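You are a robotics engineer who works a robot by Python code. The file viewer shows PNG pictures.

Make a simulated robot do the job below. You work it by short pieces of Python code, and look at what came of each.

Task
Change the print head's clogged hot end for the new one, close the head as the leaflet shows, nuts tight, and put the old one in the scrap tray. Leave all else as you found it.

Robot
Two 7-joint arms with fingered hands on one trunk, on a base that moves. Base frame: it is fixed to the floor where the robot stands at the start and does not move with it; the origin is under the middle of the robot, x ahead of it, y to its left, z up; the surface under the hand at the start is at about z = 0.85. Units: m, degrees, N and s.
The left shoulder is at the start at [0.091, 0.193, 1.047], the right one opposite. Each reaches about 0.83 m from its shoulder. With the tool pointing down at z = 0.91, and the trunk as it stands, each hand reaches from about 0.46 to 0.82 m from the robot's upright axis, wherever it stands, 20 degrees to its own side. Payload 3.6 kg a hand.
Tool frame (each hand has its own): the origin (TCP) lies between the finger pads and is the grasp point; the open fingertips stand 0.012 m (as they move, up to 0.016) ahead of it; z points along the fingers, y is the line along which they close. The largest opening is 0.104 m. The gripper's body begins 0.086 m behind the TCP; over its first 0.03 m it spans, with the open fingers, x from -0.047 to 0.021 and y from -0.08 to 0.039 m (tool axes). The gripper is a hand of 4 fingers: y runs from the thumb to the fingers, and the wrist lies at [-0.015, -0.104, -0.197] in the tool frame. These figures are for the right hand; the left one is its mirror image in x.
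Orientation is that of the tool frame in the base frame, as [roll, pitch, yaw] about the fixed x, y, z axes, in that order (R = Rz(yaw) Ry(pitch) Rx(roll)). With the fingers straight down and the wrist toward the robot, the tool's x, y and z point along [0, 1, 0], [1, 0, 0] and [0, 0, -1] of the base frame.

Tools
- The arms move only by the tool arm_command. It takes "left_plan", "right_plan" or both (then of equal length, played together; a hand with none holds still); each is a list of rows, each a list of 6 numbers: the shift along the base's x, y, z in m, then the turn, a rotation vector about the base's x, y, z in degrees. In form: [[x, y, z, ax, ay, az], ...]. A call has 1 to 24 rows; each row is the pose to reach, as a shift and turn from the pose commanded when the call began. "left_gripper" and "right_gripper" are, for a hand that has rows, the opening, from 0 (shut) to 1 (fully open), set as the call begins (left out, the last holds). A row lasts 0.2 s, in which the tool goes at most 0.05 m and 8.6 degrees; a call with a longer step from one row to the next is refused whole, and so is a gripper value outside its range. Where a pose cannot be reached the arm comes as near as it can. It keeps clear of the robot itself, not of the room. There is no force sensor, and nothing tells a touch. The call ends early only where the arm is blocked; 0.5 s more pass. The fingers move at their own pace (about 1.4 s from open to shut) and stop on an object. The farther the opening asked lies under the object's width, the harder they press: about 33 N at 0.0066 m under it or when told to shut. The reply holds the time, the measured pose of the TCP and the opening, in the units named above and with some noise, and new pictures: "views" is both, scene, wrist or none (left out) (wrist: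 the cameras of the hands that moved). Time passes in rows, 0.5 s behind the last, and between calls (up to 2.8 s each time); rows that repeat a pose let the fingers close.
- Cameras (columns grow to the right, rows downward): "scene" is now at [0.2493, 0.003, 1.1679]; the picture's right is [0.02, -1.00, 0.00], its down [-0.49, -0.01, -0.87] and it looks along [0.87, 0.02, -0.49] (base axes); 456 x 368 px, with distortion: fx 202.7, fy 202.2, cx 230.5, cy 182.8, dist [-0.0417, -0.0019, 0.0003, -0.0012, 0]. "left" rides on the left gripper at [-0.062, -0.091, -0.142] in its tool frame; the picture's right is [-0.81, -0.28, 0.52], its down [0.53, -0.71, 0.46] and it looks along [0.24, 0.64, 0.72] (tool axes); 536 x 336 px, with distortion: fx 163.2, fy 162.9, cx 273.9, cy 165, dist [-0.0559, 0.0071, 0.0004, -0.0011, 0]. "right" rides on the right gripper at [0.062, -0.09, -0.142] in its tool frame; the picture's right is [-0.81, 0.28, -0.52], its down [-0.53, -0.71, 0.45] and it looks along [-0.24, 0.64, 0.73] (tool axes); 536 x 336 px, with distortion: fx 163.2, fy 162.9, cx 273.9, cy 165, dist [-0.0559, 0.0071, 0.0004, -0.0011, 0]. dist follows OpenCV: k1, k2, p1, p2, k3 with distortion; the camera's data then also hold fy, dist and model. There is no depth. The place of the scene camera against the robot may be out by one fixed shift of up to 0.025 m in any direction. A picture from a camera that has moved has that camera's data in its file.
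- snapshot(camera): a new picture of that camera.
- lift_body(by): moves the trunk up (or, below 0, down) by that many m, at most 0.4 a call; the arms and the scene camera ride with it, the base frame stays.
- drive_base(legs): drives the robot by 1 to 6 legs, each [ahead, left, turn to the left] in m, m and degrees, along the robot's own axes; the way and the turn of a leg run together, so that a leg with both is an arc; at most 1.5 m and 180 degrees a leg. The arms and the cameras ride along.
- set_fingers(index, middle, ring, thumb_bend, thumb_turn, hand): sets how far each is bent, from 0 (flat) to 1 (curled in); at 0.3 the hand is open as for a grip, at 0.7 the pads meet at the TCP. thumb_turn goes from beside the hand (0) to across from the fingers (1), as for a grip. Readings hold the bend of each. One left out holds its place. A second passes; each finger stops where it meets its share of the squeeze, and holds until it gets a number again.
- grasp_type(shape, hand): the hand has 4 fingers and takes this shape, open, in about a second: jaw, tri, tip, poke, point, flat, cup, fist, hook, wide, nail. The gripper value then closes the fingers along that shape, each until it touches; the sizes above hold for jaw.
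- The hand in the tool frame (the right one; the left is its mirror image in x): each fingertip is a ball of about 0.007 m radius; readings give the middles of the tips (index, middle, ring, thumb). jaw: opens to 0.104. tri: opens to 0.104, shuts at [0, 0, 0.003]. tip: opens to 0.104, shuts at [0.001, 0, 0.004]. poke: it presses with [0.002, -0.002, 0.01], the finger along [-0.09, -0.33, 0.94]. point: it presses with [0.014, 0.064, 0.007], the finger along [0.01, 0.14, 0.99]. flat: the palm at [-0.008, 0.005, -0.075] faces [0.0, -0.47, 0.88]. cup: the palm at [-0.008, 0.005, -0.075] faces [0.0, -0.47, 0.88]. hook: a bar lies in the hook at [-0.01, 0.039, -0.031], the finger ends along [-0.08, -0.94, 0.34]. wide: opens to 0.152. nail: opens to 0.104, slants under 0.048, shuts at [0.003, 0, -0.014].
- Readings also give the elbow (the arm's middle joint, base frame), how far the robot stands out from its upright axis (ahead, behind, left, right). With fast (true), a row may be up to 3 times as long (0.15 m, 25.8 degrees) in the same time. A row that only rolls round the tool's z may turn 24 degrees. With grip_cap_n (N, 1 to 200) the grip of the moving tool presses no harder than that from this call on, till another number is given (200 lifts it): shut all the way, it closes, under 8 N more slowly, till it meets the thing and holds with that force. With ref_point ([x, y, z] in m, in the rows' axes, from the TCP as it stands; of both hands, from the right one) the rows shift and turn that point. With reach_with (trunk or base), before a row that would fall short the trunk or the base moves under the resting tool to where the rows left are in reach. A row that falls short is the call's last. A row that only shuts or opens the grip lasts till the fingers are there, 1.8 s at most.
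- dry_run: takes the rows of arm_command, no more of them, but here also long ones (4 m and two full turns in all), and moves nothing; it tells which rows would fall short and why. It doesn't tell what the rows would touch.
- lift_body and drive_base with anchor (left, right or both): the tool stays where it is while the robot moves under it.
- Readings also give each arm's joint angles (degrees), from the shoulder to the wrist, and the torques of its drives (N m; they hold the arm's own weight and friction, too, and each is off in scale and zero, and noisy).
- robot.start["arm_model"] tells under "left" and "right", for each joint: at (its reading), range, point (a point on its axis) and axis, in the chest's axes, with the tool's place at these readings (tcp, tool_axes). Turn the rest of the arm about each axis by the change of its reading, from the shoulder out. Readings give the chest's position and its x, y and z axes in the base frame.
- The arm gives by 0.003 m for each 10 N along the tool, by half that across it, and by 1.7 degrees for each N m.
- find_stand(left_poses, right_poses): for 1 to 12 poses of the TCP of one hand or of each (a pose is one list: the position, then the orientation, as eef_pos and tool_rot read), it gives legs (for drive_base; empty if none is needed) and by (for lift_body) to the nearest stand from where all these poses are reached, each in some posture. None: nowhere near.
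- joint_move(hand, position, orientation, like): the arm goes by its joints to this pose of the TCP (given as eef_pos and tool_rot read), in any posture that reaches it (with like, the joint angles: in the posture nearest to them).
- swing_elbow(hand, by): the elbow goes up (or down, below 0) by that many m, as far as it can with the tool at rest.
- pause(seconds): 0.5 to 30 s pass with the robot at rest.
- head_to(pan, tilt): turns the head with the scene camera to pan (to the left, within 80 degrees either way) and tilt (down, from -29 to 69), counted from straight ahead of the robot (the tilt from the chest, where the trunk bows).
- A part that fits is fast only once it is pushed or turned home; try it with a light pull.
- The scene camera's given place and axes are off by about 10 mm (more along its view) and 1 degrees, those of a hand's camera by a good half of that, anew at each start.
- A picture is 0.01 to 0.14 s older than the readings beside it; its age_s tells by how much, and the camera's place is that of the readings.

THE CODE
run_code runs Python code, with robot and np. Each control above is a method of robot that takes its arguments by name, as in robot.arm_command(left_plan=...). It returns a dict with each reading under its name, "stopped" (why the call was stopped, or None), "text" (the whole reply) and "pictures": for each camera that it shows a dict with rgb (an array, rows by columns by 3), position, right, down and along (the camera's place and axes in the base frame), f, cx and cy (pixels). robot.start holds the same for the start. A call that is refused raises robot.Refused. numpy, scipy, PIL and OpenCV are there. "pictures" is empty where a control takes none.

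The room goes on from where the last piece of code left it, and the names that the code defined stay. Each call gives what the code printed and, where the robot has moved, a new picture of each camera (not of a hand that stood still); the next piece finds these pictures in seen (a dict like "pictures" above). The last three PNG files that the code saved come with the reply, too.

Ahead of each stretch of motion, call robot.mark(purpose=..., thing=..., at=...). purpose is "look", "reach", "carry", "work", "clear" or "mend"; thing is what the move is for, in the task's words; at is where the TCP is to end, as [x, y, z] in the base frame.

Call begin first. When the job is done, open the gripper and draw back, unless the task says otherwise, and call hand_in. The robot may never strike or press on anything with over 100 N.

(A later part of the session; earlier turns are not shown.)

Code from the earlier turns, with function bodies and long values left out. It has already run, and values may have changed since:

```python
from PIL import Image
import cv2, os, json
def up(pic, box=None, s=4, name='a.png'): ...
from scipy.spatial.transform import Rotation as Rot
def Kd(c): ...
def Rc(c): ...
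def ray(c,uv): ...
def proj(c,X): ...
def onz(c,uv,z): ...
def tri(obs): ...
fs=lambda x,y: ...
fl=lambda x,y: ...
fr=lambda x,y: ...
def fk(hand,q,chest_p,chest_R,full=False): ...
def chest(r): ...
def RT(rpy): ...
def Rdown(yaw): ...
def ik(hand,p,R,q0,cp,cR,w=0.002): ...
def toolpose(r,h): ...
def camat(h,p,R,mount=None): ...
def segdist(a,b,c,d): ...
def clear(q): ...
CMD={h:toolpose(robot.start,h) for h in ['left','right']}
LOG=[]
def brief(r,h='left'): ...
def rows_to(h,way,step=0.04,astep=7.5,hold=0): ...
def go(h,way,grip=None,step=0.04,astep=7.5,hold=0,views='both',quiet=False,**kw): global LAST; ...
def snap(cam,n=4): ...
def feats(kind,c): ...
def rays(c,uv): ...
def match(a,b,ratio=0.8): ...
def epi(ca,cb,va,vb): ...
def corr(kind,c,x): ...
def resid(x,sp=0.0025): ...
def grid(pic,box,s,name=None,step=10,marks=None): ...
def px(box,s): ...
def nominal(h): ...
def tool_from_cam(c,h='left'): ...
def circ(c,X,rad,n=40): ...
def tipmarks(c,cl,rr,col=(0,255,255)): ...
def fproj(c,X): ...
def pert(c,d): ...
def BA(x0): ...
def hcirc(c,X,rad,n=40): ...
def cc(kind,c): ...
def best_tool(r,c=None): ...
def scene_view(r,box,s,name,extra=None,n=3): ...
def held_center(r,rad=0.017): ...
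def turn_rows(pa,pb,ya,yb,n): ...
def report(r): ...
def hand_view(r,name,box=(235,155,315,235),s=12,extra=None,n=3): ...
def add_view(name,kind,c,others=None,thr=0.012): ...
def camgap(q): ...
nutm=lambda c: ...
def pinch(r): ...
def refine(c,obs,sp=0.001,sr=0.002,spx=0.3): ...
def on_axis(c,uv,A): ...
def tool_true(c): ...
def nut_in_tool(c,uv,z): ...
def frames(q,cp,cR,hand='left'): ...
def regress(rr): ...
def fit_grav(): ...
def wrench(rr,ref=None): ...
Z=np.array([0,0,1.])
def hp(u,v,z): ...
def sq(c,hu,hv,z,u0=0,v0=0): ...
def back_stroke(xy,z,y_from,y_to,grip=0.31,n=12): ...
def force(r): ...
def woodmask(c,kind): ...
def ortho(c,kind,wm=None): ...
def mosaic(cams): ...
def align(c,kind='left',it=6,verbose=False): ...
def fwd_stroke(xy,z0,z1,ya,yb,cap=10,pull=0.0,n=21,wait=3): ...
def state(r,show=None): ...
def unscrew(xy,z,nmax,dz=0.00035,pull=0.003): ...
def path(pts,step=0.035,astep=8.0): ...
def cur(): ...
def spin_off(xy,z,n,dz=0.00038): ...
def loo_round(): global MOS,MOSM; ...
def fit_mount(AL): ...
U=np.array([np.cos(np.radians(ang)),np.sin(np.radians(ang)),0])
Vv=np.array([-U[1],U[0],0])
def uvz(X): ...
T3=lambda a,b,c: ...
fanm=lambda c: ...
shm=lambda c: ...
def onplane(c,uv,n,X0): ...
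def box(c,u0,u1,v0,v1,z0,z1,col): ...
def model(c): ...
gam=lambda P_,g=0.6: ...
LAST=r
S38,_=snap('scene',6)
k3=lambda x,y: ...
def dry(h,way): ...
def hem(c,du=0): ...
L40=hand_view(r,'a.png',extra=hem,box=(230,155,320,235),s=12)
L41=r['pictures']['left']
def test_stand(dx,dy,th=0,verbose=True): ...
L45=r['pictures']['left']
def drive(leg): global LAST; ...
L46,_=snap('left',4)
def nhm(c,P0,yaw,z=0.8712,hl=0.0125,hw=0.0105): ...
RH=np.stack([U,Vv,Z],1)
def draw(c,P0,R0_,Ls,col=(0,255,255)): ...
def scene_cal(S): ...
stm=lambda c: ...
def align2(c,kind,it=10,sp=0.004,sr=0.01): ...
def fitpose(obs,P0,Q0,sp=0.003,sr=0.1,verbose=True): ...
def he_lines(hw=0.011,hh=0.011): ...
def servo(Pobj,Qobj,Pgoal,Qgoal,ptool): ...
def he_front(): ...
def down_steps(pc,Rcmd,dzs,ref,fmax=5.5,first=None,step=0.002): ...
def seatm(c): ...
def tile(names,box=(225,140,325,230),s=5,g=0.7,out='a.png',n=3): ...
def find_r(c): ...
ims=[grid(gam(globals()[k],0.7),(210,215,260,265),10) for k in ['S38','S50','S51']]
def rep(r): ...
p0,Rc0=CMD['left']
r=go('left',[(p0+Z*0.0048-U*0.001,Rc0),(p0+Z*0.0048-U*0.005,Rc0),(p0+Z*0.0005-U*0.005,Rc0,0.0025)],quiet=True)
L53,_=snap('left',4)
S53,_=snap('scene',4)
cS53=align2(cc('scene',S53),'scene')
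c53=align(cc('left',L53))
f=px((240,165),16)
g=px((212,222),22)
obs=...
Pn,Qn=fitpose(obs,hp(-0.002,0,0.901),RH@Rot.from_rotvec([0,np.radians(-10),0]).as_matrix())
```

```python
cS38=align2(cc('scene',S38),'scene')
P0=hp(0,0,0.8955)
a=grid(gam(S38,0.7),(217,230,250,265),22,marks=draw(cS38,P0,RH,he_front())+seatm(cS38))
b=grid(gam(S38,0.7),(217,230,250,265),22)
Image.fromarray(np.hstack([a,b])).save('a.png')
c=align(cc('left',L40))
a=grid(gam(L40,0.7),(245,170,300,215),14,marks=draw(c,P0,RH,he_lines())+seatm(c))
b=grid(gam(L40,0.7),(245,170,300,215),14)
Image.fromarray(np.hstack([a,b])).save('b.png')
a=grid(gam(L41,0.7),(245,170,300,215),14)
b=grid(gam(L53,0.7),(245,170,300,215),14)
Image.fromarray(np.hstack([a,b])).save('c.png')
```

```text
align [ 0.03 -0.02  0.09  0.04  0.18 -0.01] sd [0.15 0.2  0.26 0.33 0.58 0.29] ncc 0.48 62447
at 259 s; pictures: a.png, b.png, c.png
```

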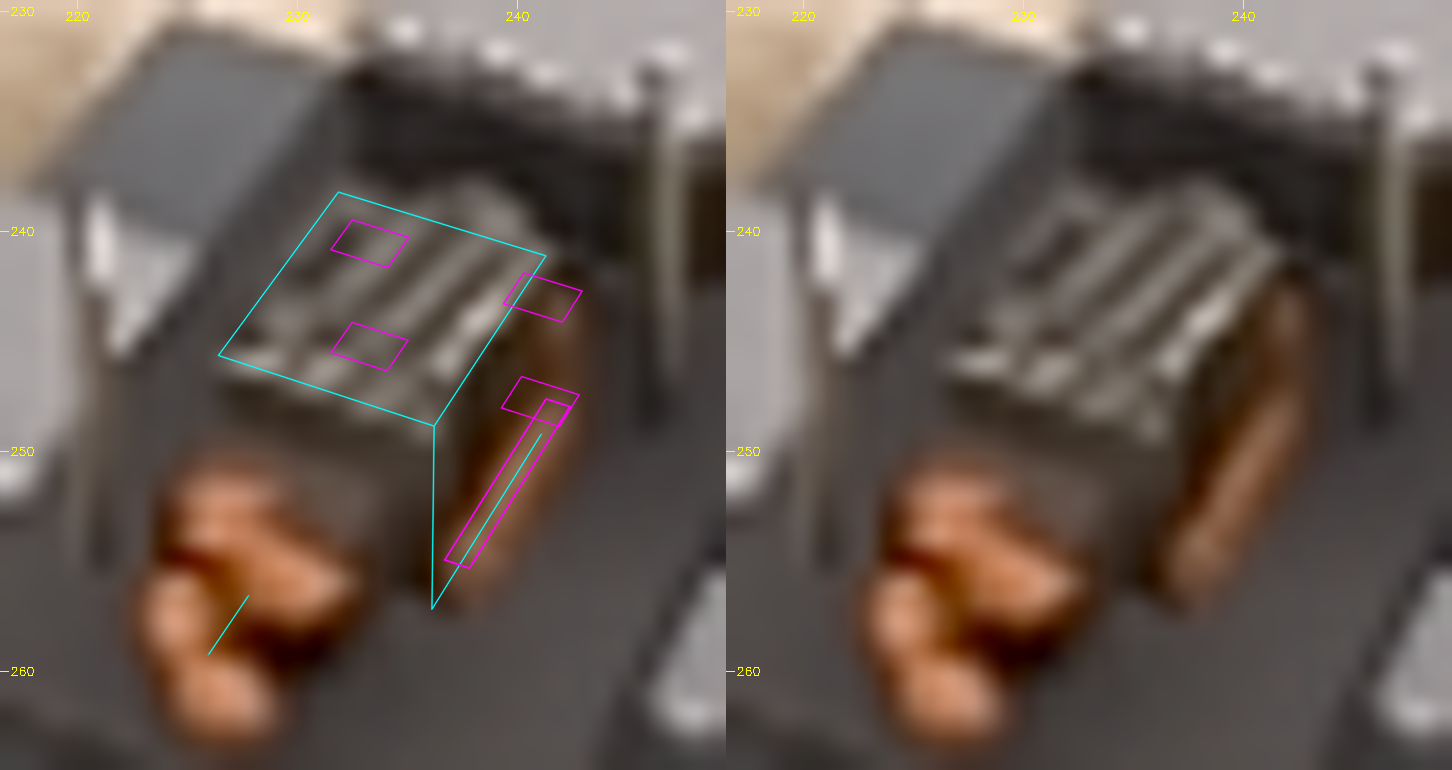

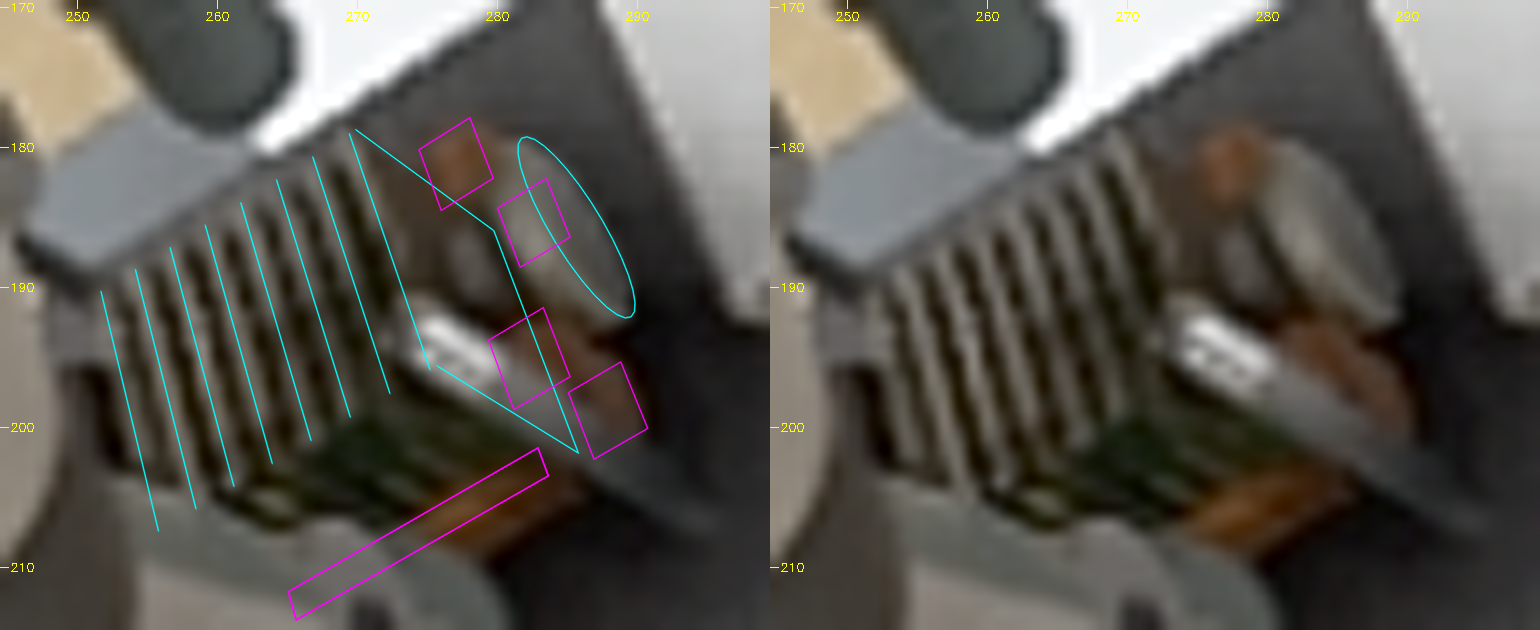

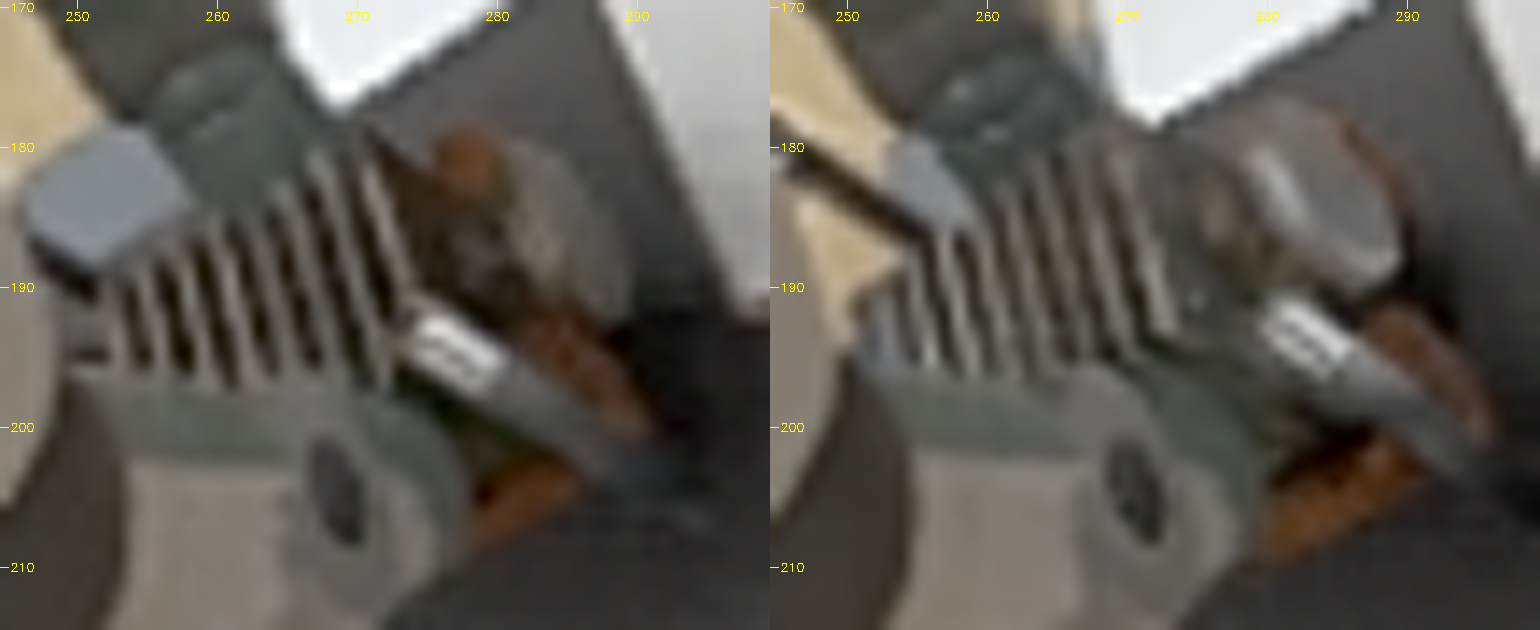

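```python
ims=[grid(gam(globals()[k],0.7),(216,226,246,264),16) for k in ['S50','S51','S52','S53']]
Image.fromarray(np.hstack(ims)).save('a.png')
a=grid(gam(L45,0.8),(252,122,294,160),18); b=grid(gam(L46,0.8),(268,194,310,232),18)
Image.fromarray(np.hstack([a,b])).save('b.png')
```

```text
at 259 s; pictures: a.png, b.png
```

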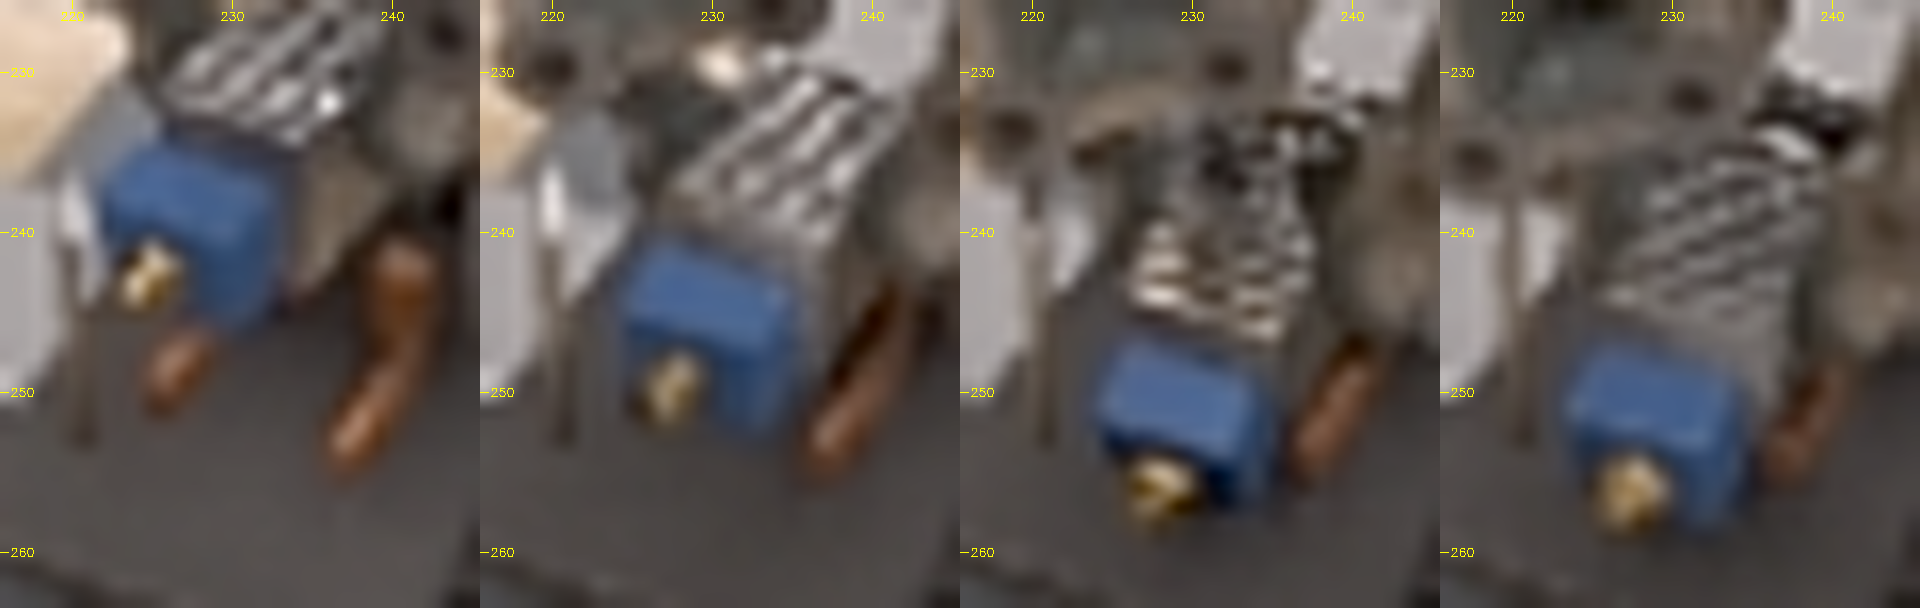

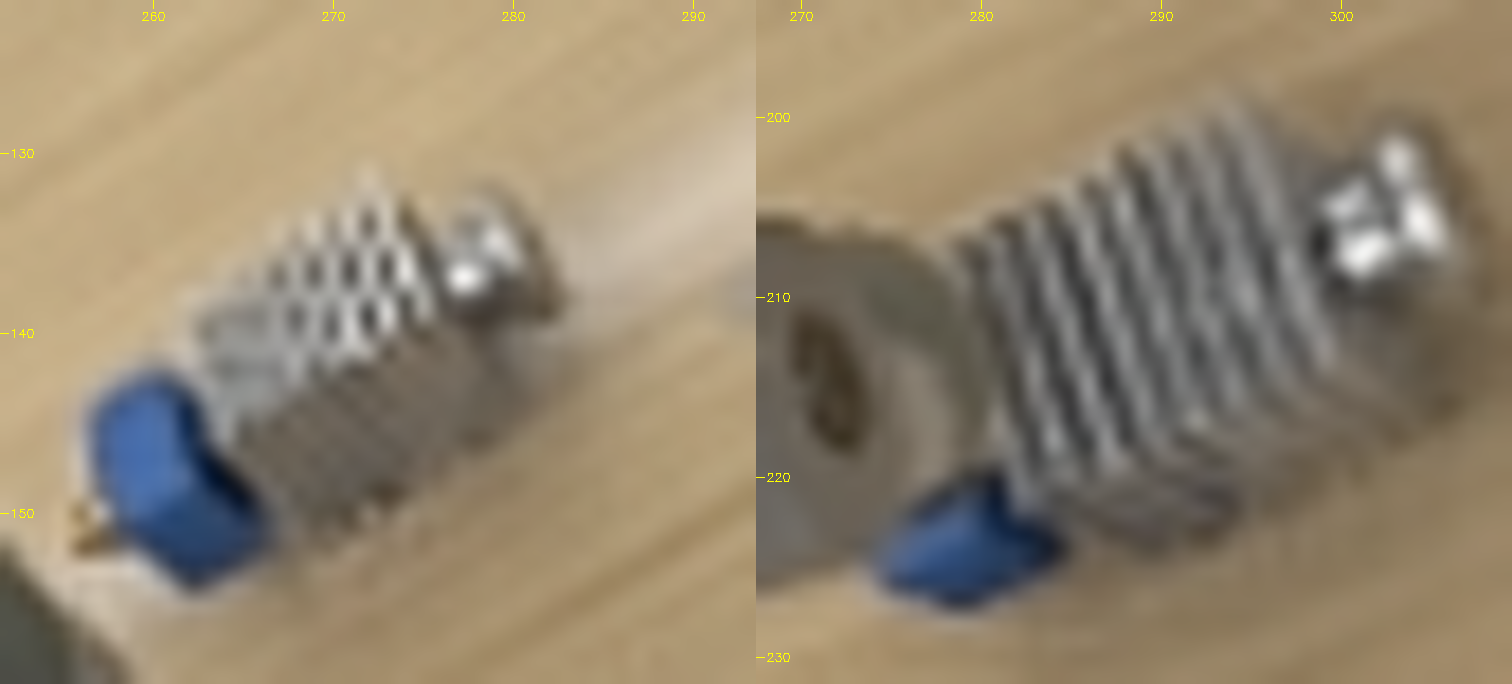

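```python
from scipy.ndimage import gaussian_filter
def cover(uv,box,ss=8):
    x0,y0,x1,y1=box; im=np.zeros(((y1-y0)*ss,(x1-x0)*ss),np.uint8)
    q=(((np.asarray(uv)-[x0,y0]+.5)*ss-.5)*256).round().astype(np.int32)
    cv2.fillConvexPoly(im,q,255,cv2.LINE_AA,8)
    return im.astype(np.float32)/255
def down(im,ss=8,sg=0.55):
    im=cv2.GaussianBlur(im,(0,0),sg*ss); h,w=im.shape
    return im.reshape(h//ss,ss,w//ss,ss).mean((1,3))
def boxfaces(u0,u1,v0,v1,z0,z1):
    return [(np.array([0,0,1.]),[[u0,v0,z1],[u1,v0,z1],[u1,v1,z1],[u0,v1,z1]]),
            (np.array([-1.,0,0]),[[u0,v0,z0],[u0,v1,z0],[u0,v1,z1],[u0,v0,z1]]),
            (np.array([1.,0,0]),[[u1,v0,z0],[u1,v1,z0],[u1,v1,z1],[u1,v0,z1]]),
            (np.array([0,-1.,0]),[[u0,v0,z0],[u1,v0,z0],[u1,v0,z1],[u0,v0,z1]]),
            (np.array([0,1.,0]),[[u0,v1,z0],[u1,v1,z0],[u1,v1,z1],[u0,v1,z1]])]
def block_res(c,pic,box,P,Q,dims,show=False):
    x0,y0,x1,y1=box; im=pic['rgb'][y0:y1,x0:x1].astype(float); b=im[...,2]-im[...,0]
    cols=[]
    for n,F in boxfaces(*dims):
        X=P+np.array(F)@Q.T/1000
        if (Q@n)@(c['position']-X.mean(0))>0: cols.append(down(cover(proj(c,X),box)))
    m=pic['_m']
    A=np.stack([k[m] for k in cols]+[np.ones(m.sum())],1); co=np.linalg.lstsq(A,b[m],rcond=None)[0]
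    if show:
        full=sum(k*a for k,a in zip(cols,co))+co[-1]
        return np.hstack([b,full,(b-full)*m+30]),co
    return (A@co-b[m])
def mkmask(pic,box,noz,rad=2.6):
    x0,y0,x1,y1=box; im=pic['rgb'][y0:y1,x0:x1].astype(float); b=im[...,2]-im[...,0]
    core=cv2.dilate((b>22).astype(np.uint8),np.ones((5,5),np.uint8)).astype(bool)
    bad=cv2.dilate((b<-14).astype(np.uint8),np.ones((1,1),np.uint8)).astype(bool)
    yy,xx=np.mgrid[y0:y1,x0:x1]
    pic['_m']=core&~bad&(np.hypot(xx-noz[0],yy-noz[1])>rad)
BX=(216,230,242,264)
g16=px((216,226),16)
NOZ={50:g16(150,275),51:g16(188,388),52:g16(200,488),53:g16(192,490)}
CS={k:align2(cc('scene',globals()['S%d'%k]),'scene') for k in NOZ}
for k in NOZ: mkmask(globals()['S%d'%k],BX,NOZ[k],2.9)
o,co=block_res(CS[53],S53,BX,Pn,Qn,(-29,-18,-10,10,-8,8),True); print(co)
Image.fromarray(cv2.resize(np.clip(o*2.5+20,0,255).astype(np.uint8),None,fx=14,fy=14,interpolation=cv2.INTER_NEAREST)).save('a.png')
ims=[grid(gam(globals()[k],0.7),(246,170,296,210),16) for k in ['L50','L51','L52','L53']]
Image.fromarray(np.vstack([np.hstack(ims[:2]),np.hstack(ims[2:])])).save('b.png')
```

```text
align [ 0.04  0.01  0.12  0.    0.25 -0.05] sd [0.14 0.19 0.24 0.31 0.54 0.28] ncc 0.45 65003
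align [ 0.05  0.01  0.16 -0.    0.34 -0.08] sd [0.14 0.19 0.24 0.32 0.54 0.28] ncc 0.44 65120
align [ 0.04  0.01  0.14  0.    0.28 -0.06] sd [0.14 0.2  0.25 0.32 0.55 0.28] ncc 0.46 64689
align [ 0.05 -0.01  0.15  0.04  0.31 -0.04] sd [0.14 0.2  0.25 0.33 0.56 0.29] ncc 0.46 64974
[61.9277 48.1543 20.8965 -8.0532]
at 259 s; pictures: a.png, b.png
```

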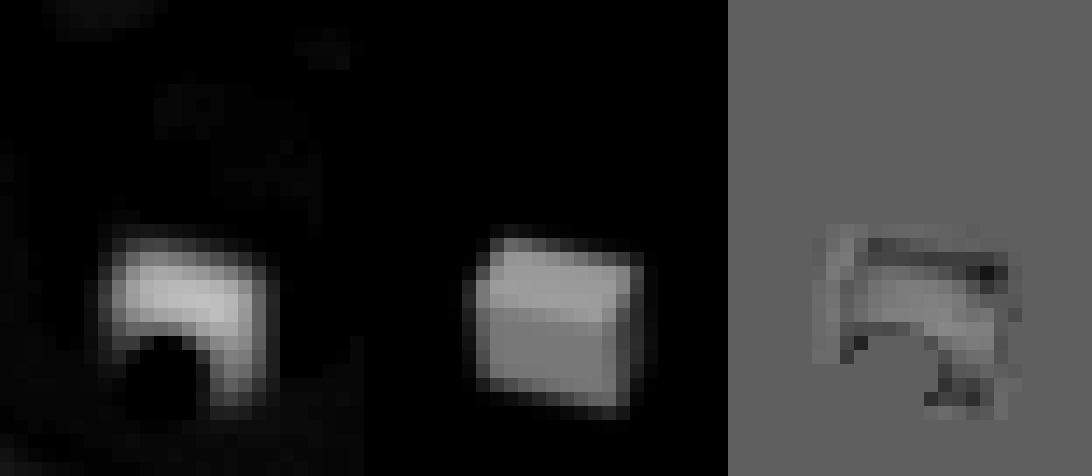

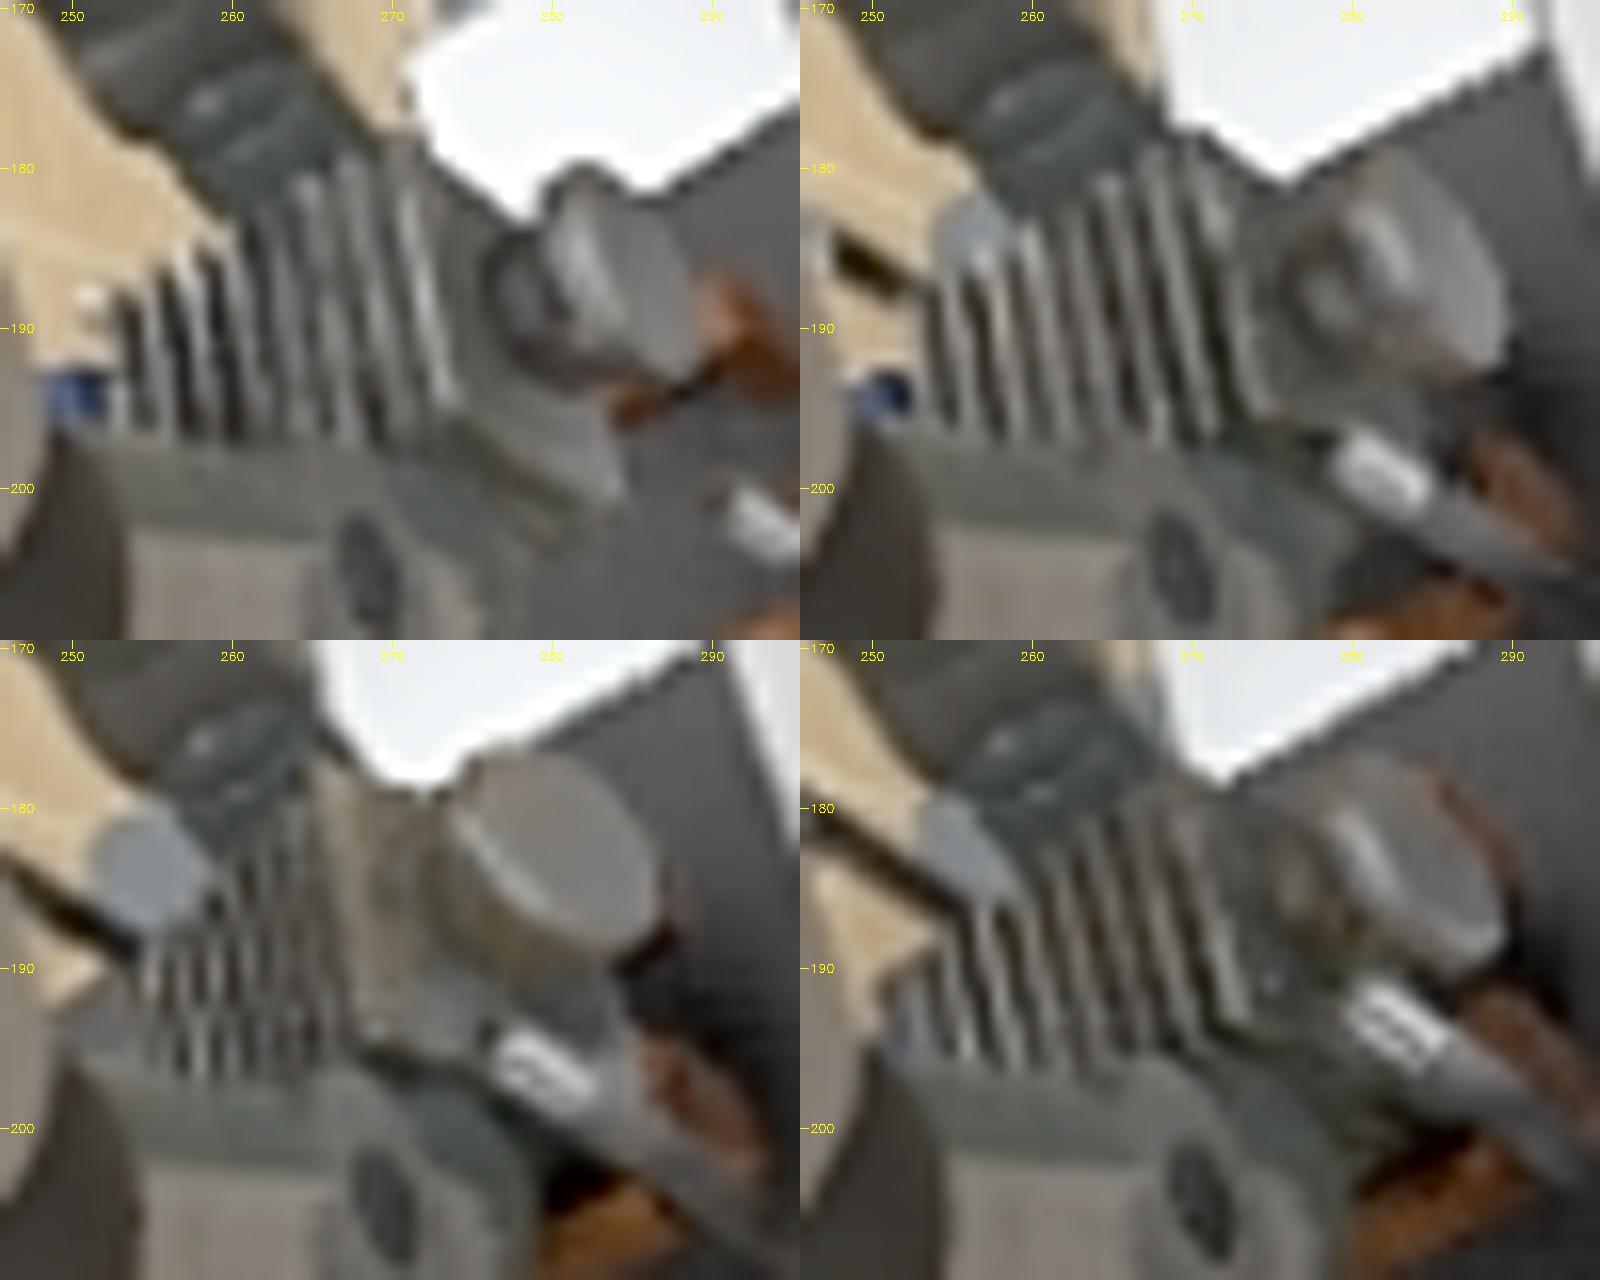

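```python
f16=px((246,170),16)
HF={50:dict(TL=(405,135),TR=(450,408),BR=(622,497),FC=(640,270),FTL=(112,300)),
    51:dict(TL=(388,133),TR=(460,412),FC=(643,260),FTL=(118,295)),
    52:dict(TL=(318,115),TR=(365,400),FC=(562,215),FTL=(125,330)),
    53:dict(TL=(362,130),TR=(442,378),FC=(625,218),FTL=(110,320))}
NT={50:g16(140,292),51:g16(182,402),52:g16(190,508),53:g16(188,502)}
HB=dict(TL=((12.4,11,11),.35),TR=((12.4,-11,11),.3),BR=((13,-11,-11),.35),FC=((23.3,0,0),.3),FTL=((-12.4,11,11),.7))
CH={k:align(cc('left',globals()['L%d'%k])) for k in HF}
def pose_of(d): return hp(*(d[:3]/1000)),RH@Rot.from_rotvec(np.radians(d[3:6])).as_matrix()
def frame_res(k,d,dm):
    P,Q=pose_of(d); out=[]
    for n,uv in HF[k].items():
        X,s=HB[n]; X=np.array(X,float)
        if n=='FC': X[0]=dm[6]
        out.append((proj(CH[k],(P+Q@X/1000)[None]).ravel()-f16(*uv))/s)
    out.append((proj(CS[k],(P+Q@np.array([dm[5],0,0])/1000)[None]).ravel()-NT[k])/0.3)
    out.append(block_res(CS[k],globals()['S%d'%k],BX,P,Q,(dm[0],dm[1],-dm[2]+dm[4],dm[2]+dm[4],-dm[3],dm[3]))/12)
    return np.concatenate(out)
dm0=np.array([-29,-18,10,8,0,-37,23.3]); ks=[50,51,52,53]
x0=np.r_[dm0,[0,0,927,0,0,0],[1,0,910,0,0,0],[1.6,-1,903.6,-5,-23,0],[-4,-2,902.5,-6,-4,4]]
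def F(x): return np.concatenate([(x[:7]-dm0)/[1.5,1.5,1,1,.5,2,.7]]+[frame_res(k,x[7+6*i:13+6*i],x[:7]) for i,k in enumerate(ks)])
def numjac(F,x,h):
    return np.stack([(F(x+np.eye(len(x))[i]*h[i])-F(x-np.eye(len(x))[i]*h[i]))/(2*h[i]) for i in range(len(x))],1)
def gn(F,x,h,it=8):
    for i in range(it):
        r_=F(x); J=numjac(F,x,h); x=x-0.8*np.linalg.lstsq(J,r_,rcond=None)[0]
    return x,np.sqrt(np.diag(np.linalg.inv(J.T@J))),F(x)
h=np.r_[[.4]*7,[.4,.4,.4,1.,1.,1.]*4]
x,sd,rr=gn(F,x0,h)
print('dims',x[:7].round(1),sd[:7].round(1),'chi',(rr**2).sum(),len(rr))
for i,k in enumerate(ks): print(k,x[7+6*i:13+6*i].round(1),sd[7+6*i:13+6*i].round(1),frame_res(k,x[7+6*i:13+6*i],x[:7])[:2*len(HF[k])+2].round(1))
DM=x[:7]; d53=x[-6:]
```

```text
dims [-27.7 -17.    9.2   6.7   0.4 -33.9  22.4] [0.7 0.7 0.1 0.2 0.2 0.8 0.2] chi 175.05099377742596 681
50 [ -0.8  -0.1 927.7  -2.4  -1.3  -6.1] [0.4 0.4 0.5 0.9 1.  0.7] [-1.6 -1.5  0.4  0.4  2.1  3.4 -0.6 -1.7 -0.4 -1.8 -0.4 -0.7]
51 [  2.3  -2.  911.3   0.8  -3.4  -0.8] [0.5 0.4 0.5 1.1 1.3 0.8] [ 1.2 -0.5 -0.6  0.5 -0.3 -0.3 -0.5 -0.1  1.  -0.2]
52 [  1.   -0.4 903.5  -3.5 -21.6  -0.2] [0.5 0.4 0.6 1.  1.3 0.8] [-0.3  1.9 -0.5 -0.1  1.  -1.1  0.1  0.2 -0.1  0. ]
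53 [ -3.3  -1.1 902.2  -2.4  -7.2   3.8] [0.5 0.4 0.6 1.1 1.3 0.8] [ 0.6 -1.8  0.1  0.4 -0.7  0.5 -0.1  0.  -1.   1. ]
at 259 s; pictures: none, as the robot has not moved
```

```python
print(LAST['left_fingertips'])
def rotH(a): return RH@Rot.from_rotvec(np.radians(a)).as_matrix()@RH.T
p0,Rc0=CMD['left']
Rc1=rotH([1.0,0,-1.5])@Rc0
p1=p0+U*0.0025+Vv*0.0012+Z*0.0034
r=go('left',[(p0+Z*0.003+U*0.0008+Vv*0.0004,Rc1),(p1,Rc1)],quiet=True)
c54,p54,R54=rep(r); print(r['left_fingertips'])
def look(k):
    globals()['L%d'%k]=snap('left',4)[0]; globals()['S%d'%k]=snap('scene',4)[0]
    CH[k]=align(cc('left',globals()['L%d'%k])); c=cc('scene',globals()['S%d'%k])
    for i in range(3): c=align(c,'scene',it=5)
    CS[k]=c
    a=grid(gam(globals()['L%d'%k],0.7),(246,170,296,210),16); b=grid(gam(globals()['S%d'%k],0.7),(216,226,246,266),16)
    Image.fromarray(np.hstack([a,b])).save('a.png')
look(54)
```

```text
[[-0.0022, 0.0142, 0.0049], [0.0085, -0.0023, -0.0588], [0.0248, -0.0039, -0.0663], [-0.0032, -0.0165, 0.0032]]
cmd [ -0.3   3.3 911.4] tool [ -1.9   1.8 910.8] idx [ -0.6  14.7 906.7] th [  0.4 -15.2 907.3] mid [ -0.1  -0.3 907. ] F [-0.9 -0.1 -0.2] w 0.0146
[[-0.0017, 0.0126, 0.0048], [0.0085, -0.0023, -0.0588], [0.0248, -0.0039, -0.0663], [-0.0018, -0.0172, 0.0025]]
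at 259 s; pictures: scene, a.png
```

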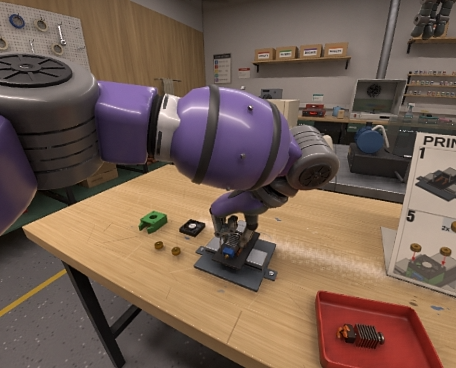

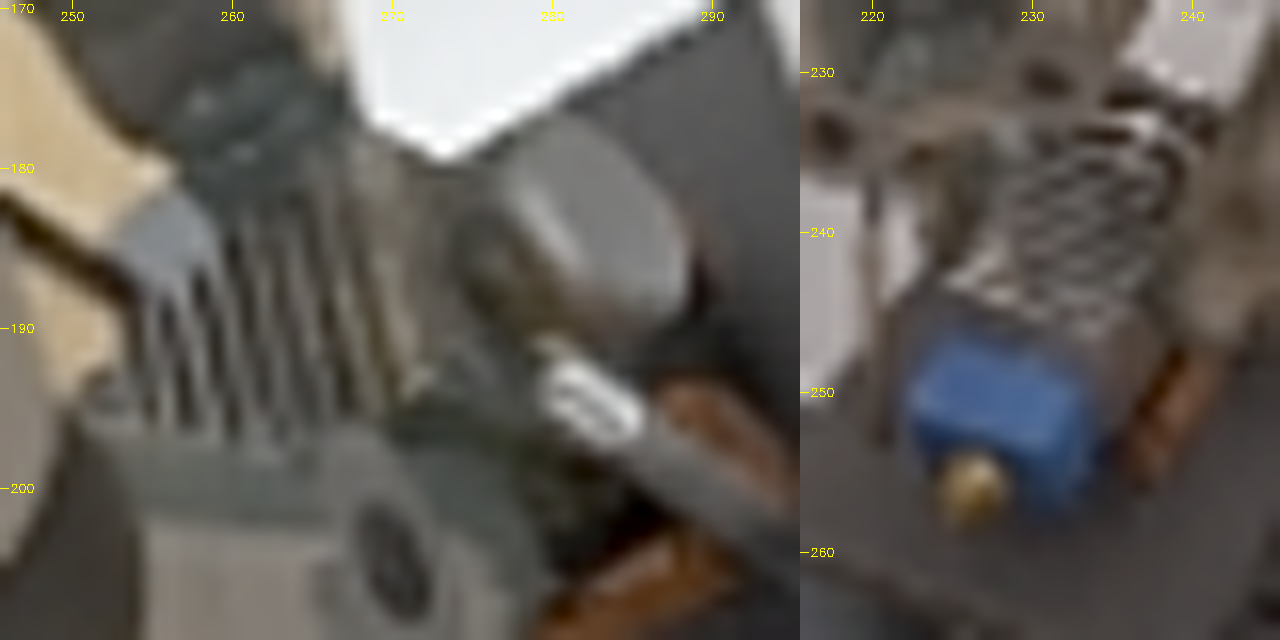

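```python
def fitk(k,feat,noz,tip,d0,show=True):
    HF[k]=feat; NOZ[k]=g16(*noz); NT[k]=g16(*tip); mkmask(globals()['S%d'%k],BX,NOZ[k],2.9)
    d,sd,rr=gn(lambda d:frame_res(k,d,DM),np.array(d0,float),[.4,.4,.4,1,1,1])
    print(k,'uvz',d[:3].round(1),'rot',d[3:].round(1),'sd',sd.round(1),'res',rr[:2*len(feat)+2].round(1))
    P,Q=pose_of(d)
    print({nm:tuple(uvz(P+Q@np.array(X)/1000)) for nm,X in dict(finRB=(13,-11,-11),finLB=(13,11,-11),flR=(19.7,-6.2,-5.1),flL=(19.7,6.2,-5.1),frontR=(-13,-11,-11),frontL=(-13,11,-11),nose=(-27.7,0,-6.7),neck=(16.5,0,0)).items()}.__repr__().replace('np.float64',''))
    if show:
        a=grid(gam(globals()['L%d'%k],0.7),(246,170,296,210),16,marks=draw(CH[k],P,Q,he_lines())); b=grid(gam(globals()['S%d'%k],0.7),(216,226,246,266),16,marks=draw(CS[k],P,Q,he_front()))
        Image.fromarray(np.hstack([a,b])).save('a.png')
    return d,P,Q
d54,Pn,Qn=fitk(54,dict(TL=(335,128),TR=(405,392),FC=(598,222),FTL=(120,305)),(175,490),(172,503),[-2,0,903.5,0,-12,0])
```

```text
54 uvz [ -1.9   0.2 903.6] rot [ -1.8 -14.3  -0.3] sd [0.4 0.2 0.2 1.  1.2 0.8] res [ 1.2 -0.6 -0.6  0.5 -0.2 -0.8 -0.4  2.  -1.6  0.1]
{'finRB': ((13.3), (-11.2), (896.5)), 'finLB': ((13.5), (10.8), (895.8)), 'flR': ((18.3), (-6.2), (903.7)), 'flL': ((18.5), (6.2), (903.3)), 'frontR': ((-11.9), (-11.2), (890.1)), 'frontL': ((-11.7), (10.8), (889.4)), 'nose': ((-27.1), (-0.0), (890.3)), 'neck': ((14.0), (0.1), (907.7))}
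at 259 s; pictures: a.png
```

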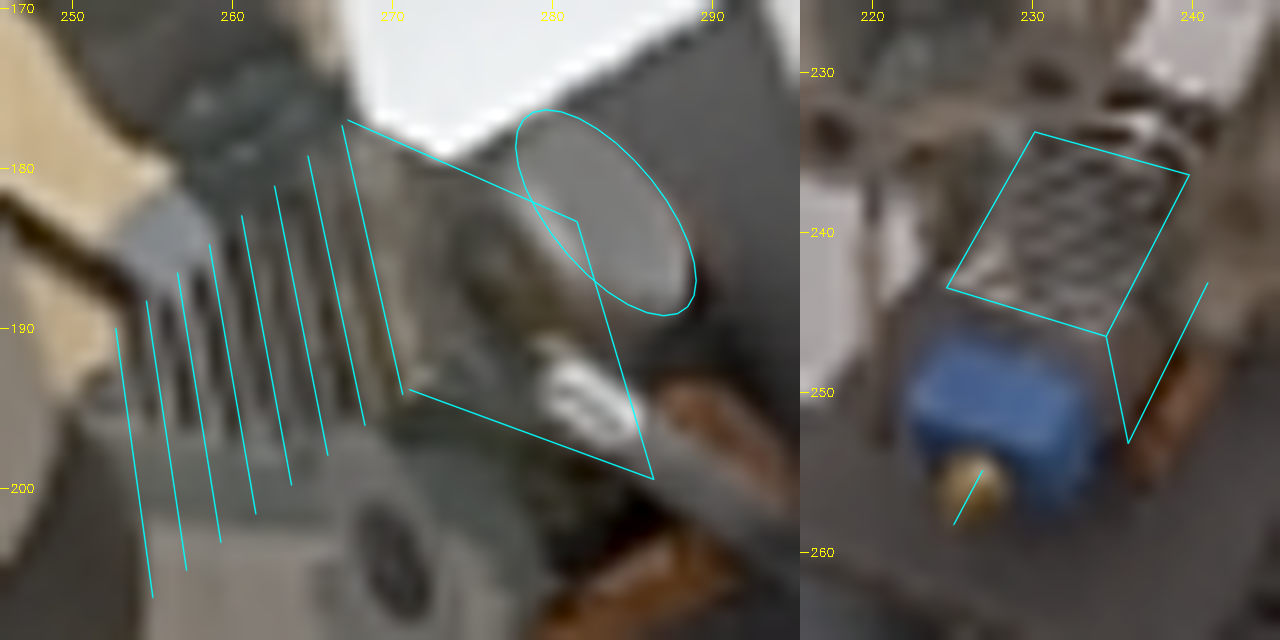

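```python
pc,Rc1=servo(Pn,Qn,*pose_of(np.array([0.0,0.1,903.2,0,-4,0])),p54)
print(uvz(pc),uvz(CMD['left'][0]))
robot.mark(purpose='carry',thing='new hot end',at=[float(t) for t in pc-Z*0.008])
r=go('left',[(pc,Rc1),(pc-Z*0.003,Rc1,0.002)],astep=4,quiet=True)
c55,p55,R55=rep(r); print(r['left_fingertips'])
look(55)
```

```text
[  2.9   3.1 910.9] [ -0.3   3.3 911.4]
cmd [  2.9   3.1 907.9] tool [  1.7   1.5 907.9] idx [  2.7  15.2 905.1] th [  2.4 -15.  902.9] mid [  2.6   0.1 904. ] F [-0.4 -1.   1.6] w 0.0146
[[-0.0021, 0.0133, 0.0037], [0.0085, -0.0023, -0.0588], [0.0248, -0.0039, -0.0663], [-0.001, -0.0169, 0.0033]]
at 261 s; pictures: scene, left, a.png
```

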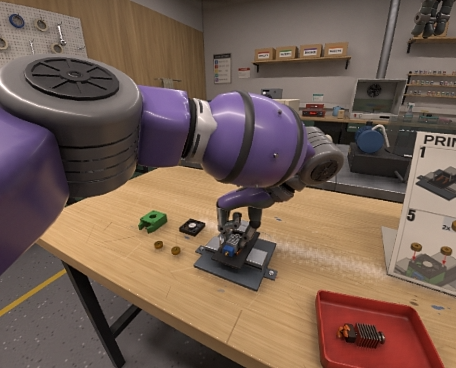

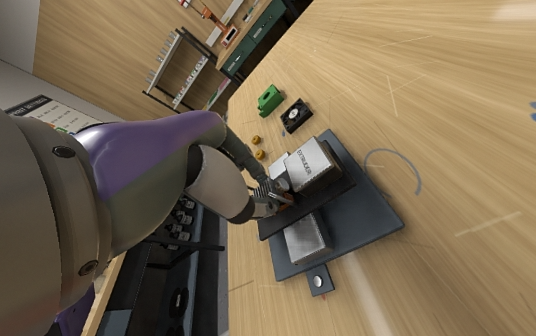

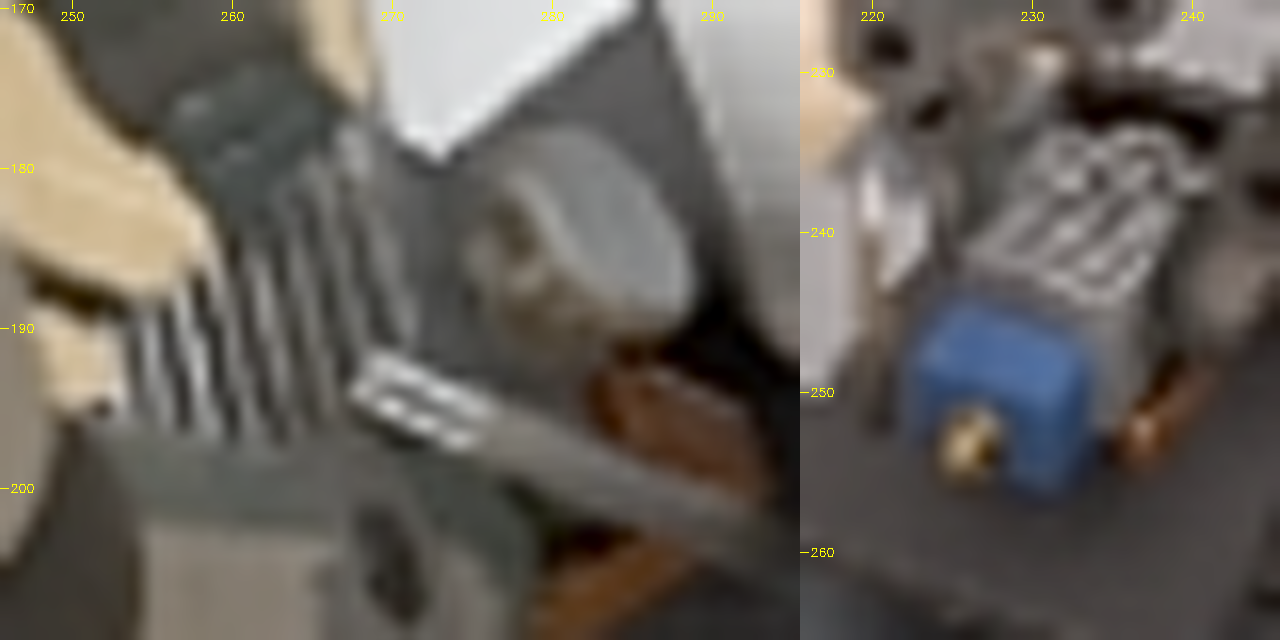

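```python
d55,Pn,Qn=fitk(55,dict(TL=(345,120),TR=(420,385),FC=(605,228),FTL=(115,315)),(170,440),(163,455),[0,0,900.5,0,-3,0])
```

```text
55 uvz [ -0.1   0.5 900.6] rot [ 0.4 -0.3  0.6] sd [0.4 0.2 0.2 1.  1.1 0.8] res [ 1.1  0.4 -0.8  0.8  0.2 -1.3 -0.6  0.5  0.5  0.2]
{'finRB': ((13.1), (-10.2), (889.6)), 'finLB': ((12.8), (11.8), (889.7)), 'flR': ((19.7), (-5.4), (895.5)), 'flL': ((19.5), (7.0), (895.6)), 'frontR': ((-12.9), (-10.5), (889.5)), 'frontL': ((-13.2), (11.5), (889.6)), 'nose': ((-27.8), (0.3), (893.8)), 'neck': ((16.4), (0.7), (900.7))}
at 261 s; pictures: a.png
```

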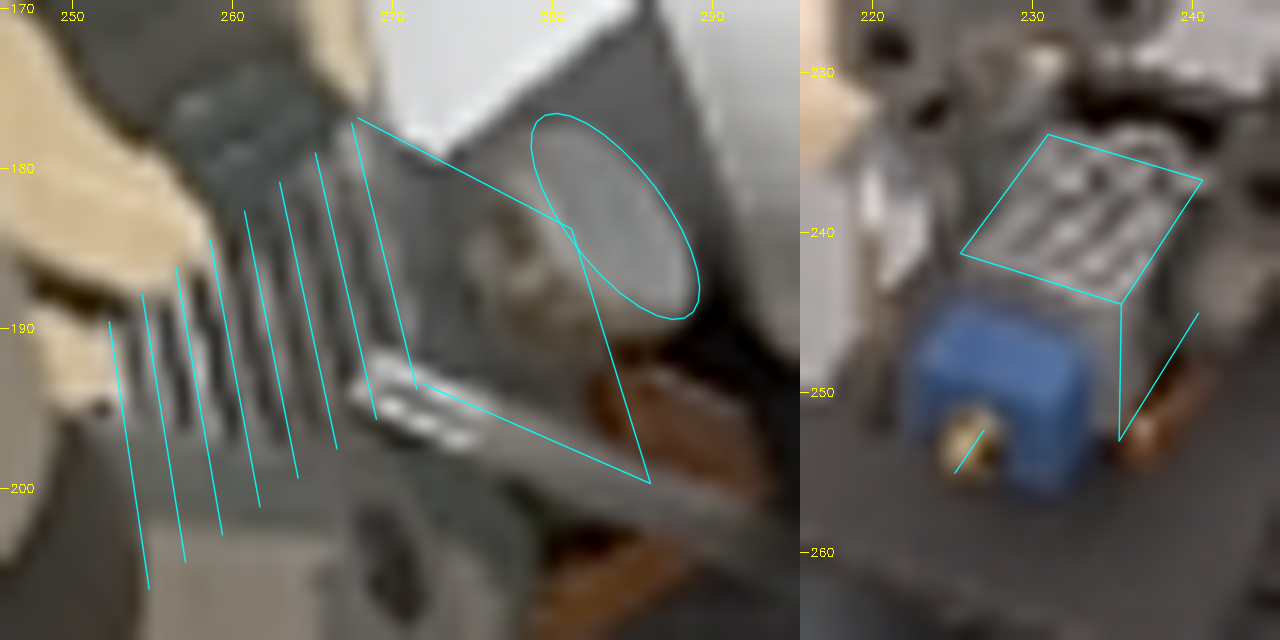

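```python
p0,Rc1=CMD['left']
p1=p0-Vv*0.0007+U*0.0002
r=go('left',[(p1-Z*0.0003,Rc1),(p1-Z*0.0026,Rc1,0.0013)],quiet=True); c56,p56,R56=rep(r)
if wrench(r)[2]<3.5:
    r=go('left',[(p1-Z*0.0062,Rc1,0.0018)],quiet=True); c56,p56,R56=rep(r)
print(r['left_fingertips'])
look(56)
```

```text
cmd [  3.1   2.4 905.3] tool [  2.1   0.9 904.8] idx [  3.2  14.6 902. ] th [  2.9 -15.6 899.7] mid [  3.   -0.5 900.9] F [-1.9 -0.9  1.6] w 0.0146
cmd [  3.1   2.4 901.7] tool [  2.    0.9 902.8] idx [  2.9  15.5 898.7] th [  2.8 -15.6 897.8] mid [  2.8  -0.  898.3] F [-0.4 -0.8  3.6] w 0.0146
[[-0.0022, 0.0141, 0.0051], [0.0085, -0.0023, -0.0588], [0.0248, -0.0039, -0.0663], [-0.001, -0.0169, 0.0033]]
at 262 s; pictures: scene, left, a.png
```

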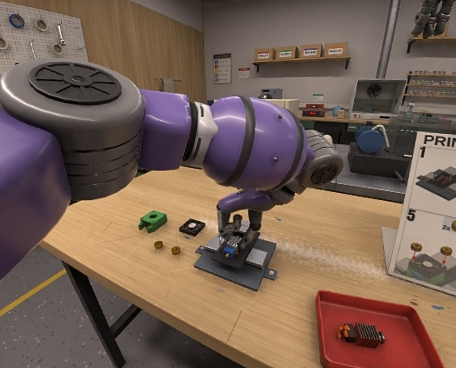

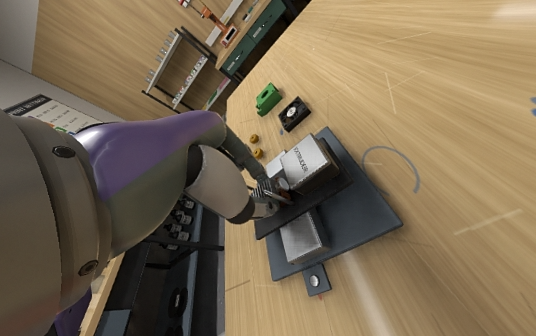

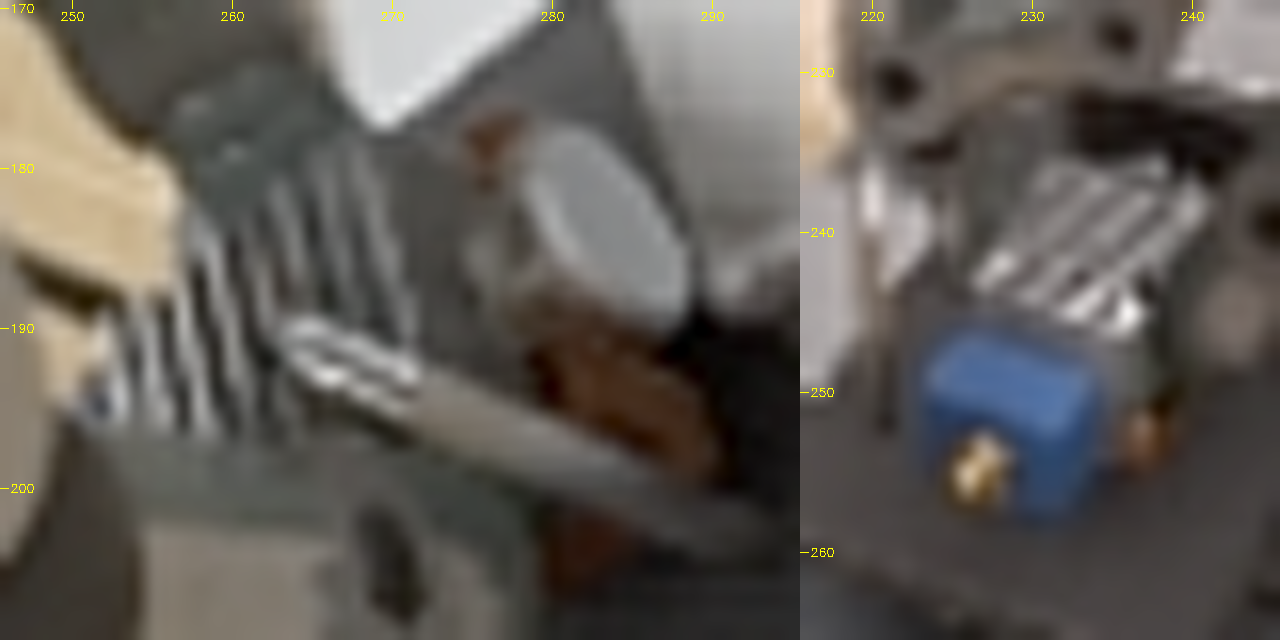

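```python
d56,Pn,Qn=fitk(56,dict(TL=(355,135),TR=(420,395),FC=(605,230),FTL=(112,315)),(178,468),(172,482),[0,0,895.5,0,0,0],show=False)
P0=hp(0,0,0.8955)
a=grid(gam(L56,0.7),(246,170,296,210),16,marks=draw(CH[56],P0,RH,he_lines())+seatm(CH[56])); b=grid(gam(S56,0.7),(216,226,246,266),16,marks=draw(CS[56],P0,RH,he_front()))
Image.fromarray(np.hstack([a,b])).save('a.png')
```

```text
56 uvz [  0.2  -0.4 895.8] rot [ 0.8  0.7 -0.1] sd [0.4 0.2 0.2 1.  1.1 0.8] res [-0.2 -1.6 -0.4  0.5  0.7  0.2 -0.6  0.4 -0.1  0.1]
{'finRB': ((13.0), (-11.3), (884.5)), 'finLB': ((13.0), (10.7), (884.8)), 'flR': ((19.8), (-6.6), (890.4)), 'flL': ((19.8), (5.8), (890.6)), 'frontR': ((-13.0), (-11.3), (884.8)), 'frontL': ((-13.0), (10.7), (885.2)), 'nose': ((-27.6), (-0.3), (889.5)), 'neck': ((16.7), (-0.5), (895.6))}
at 262 s; pictures: a.png
```

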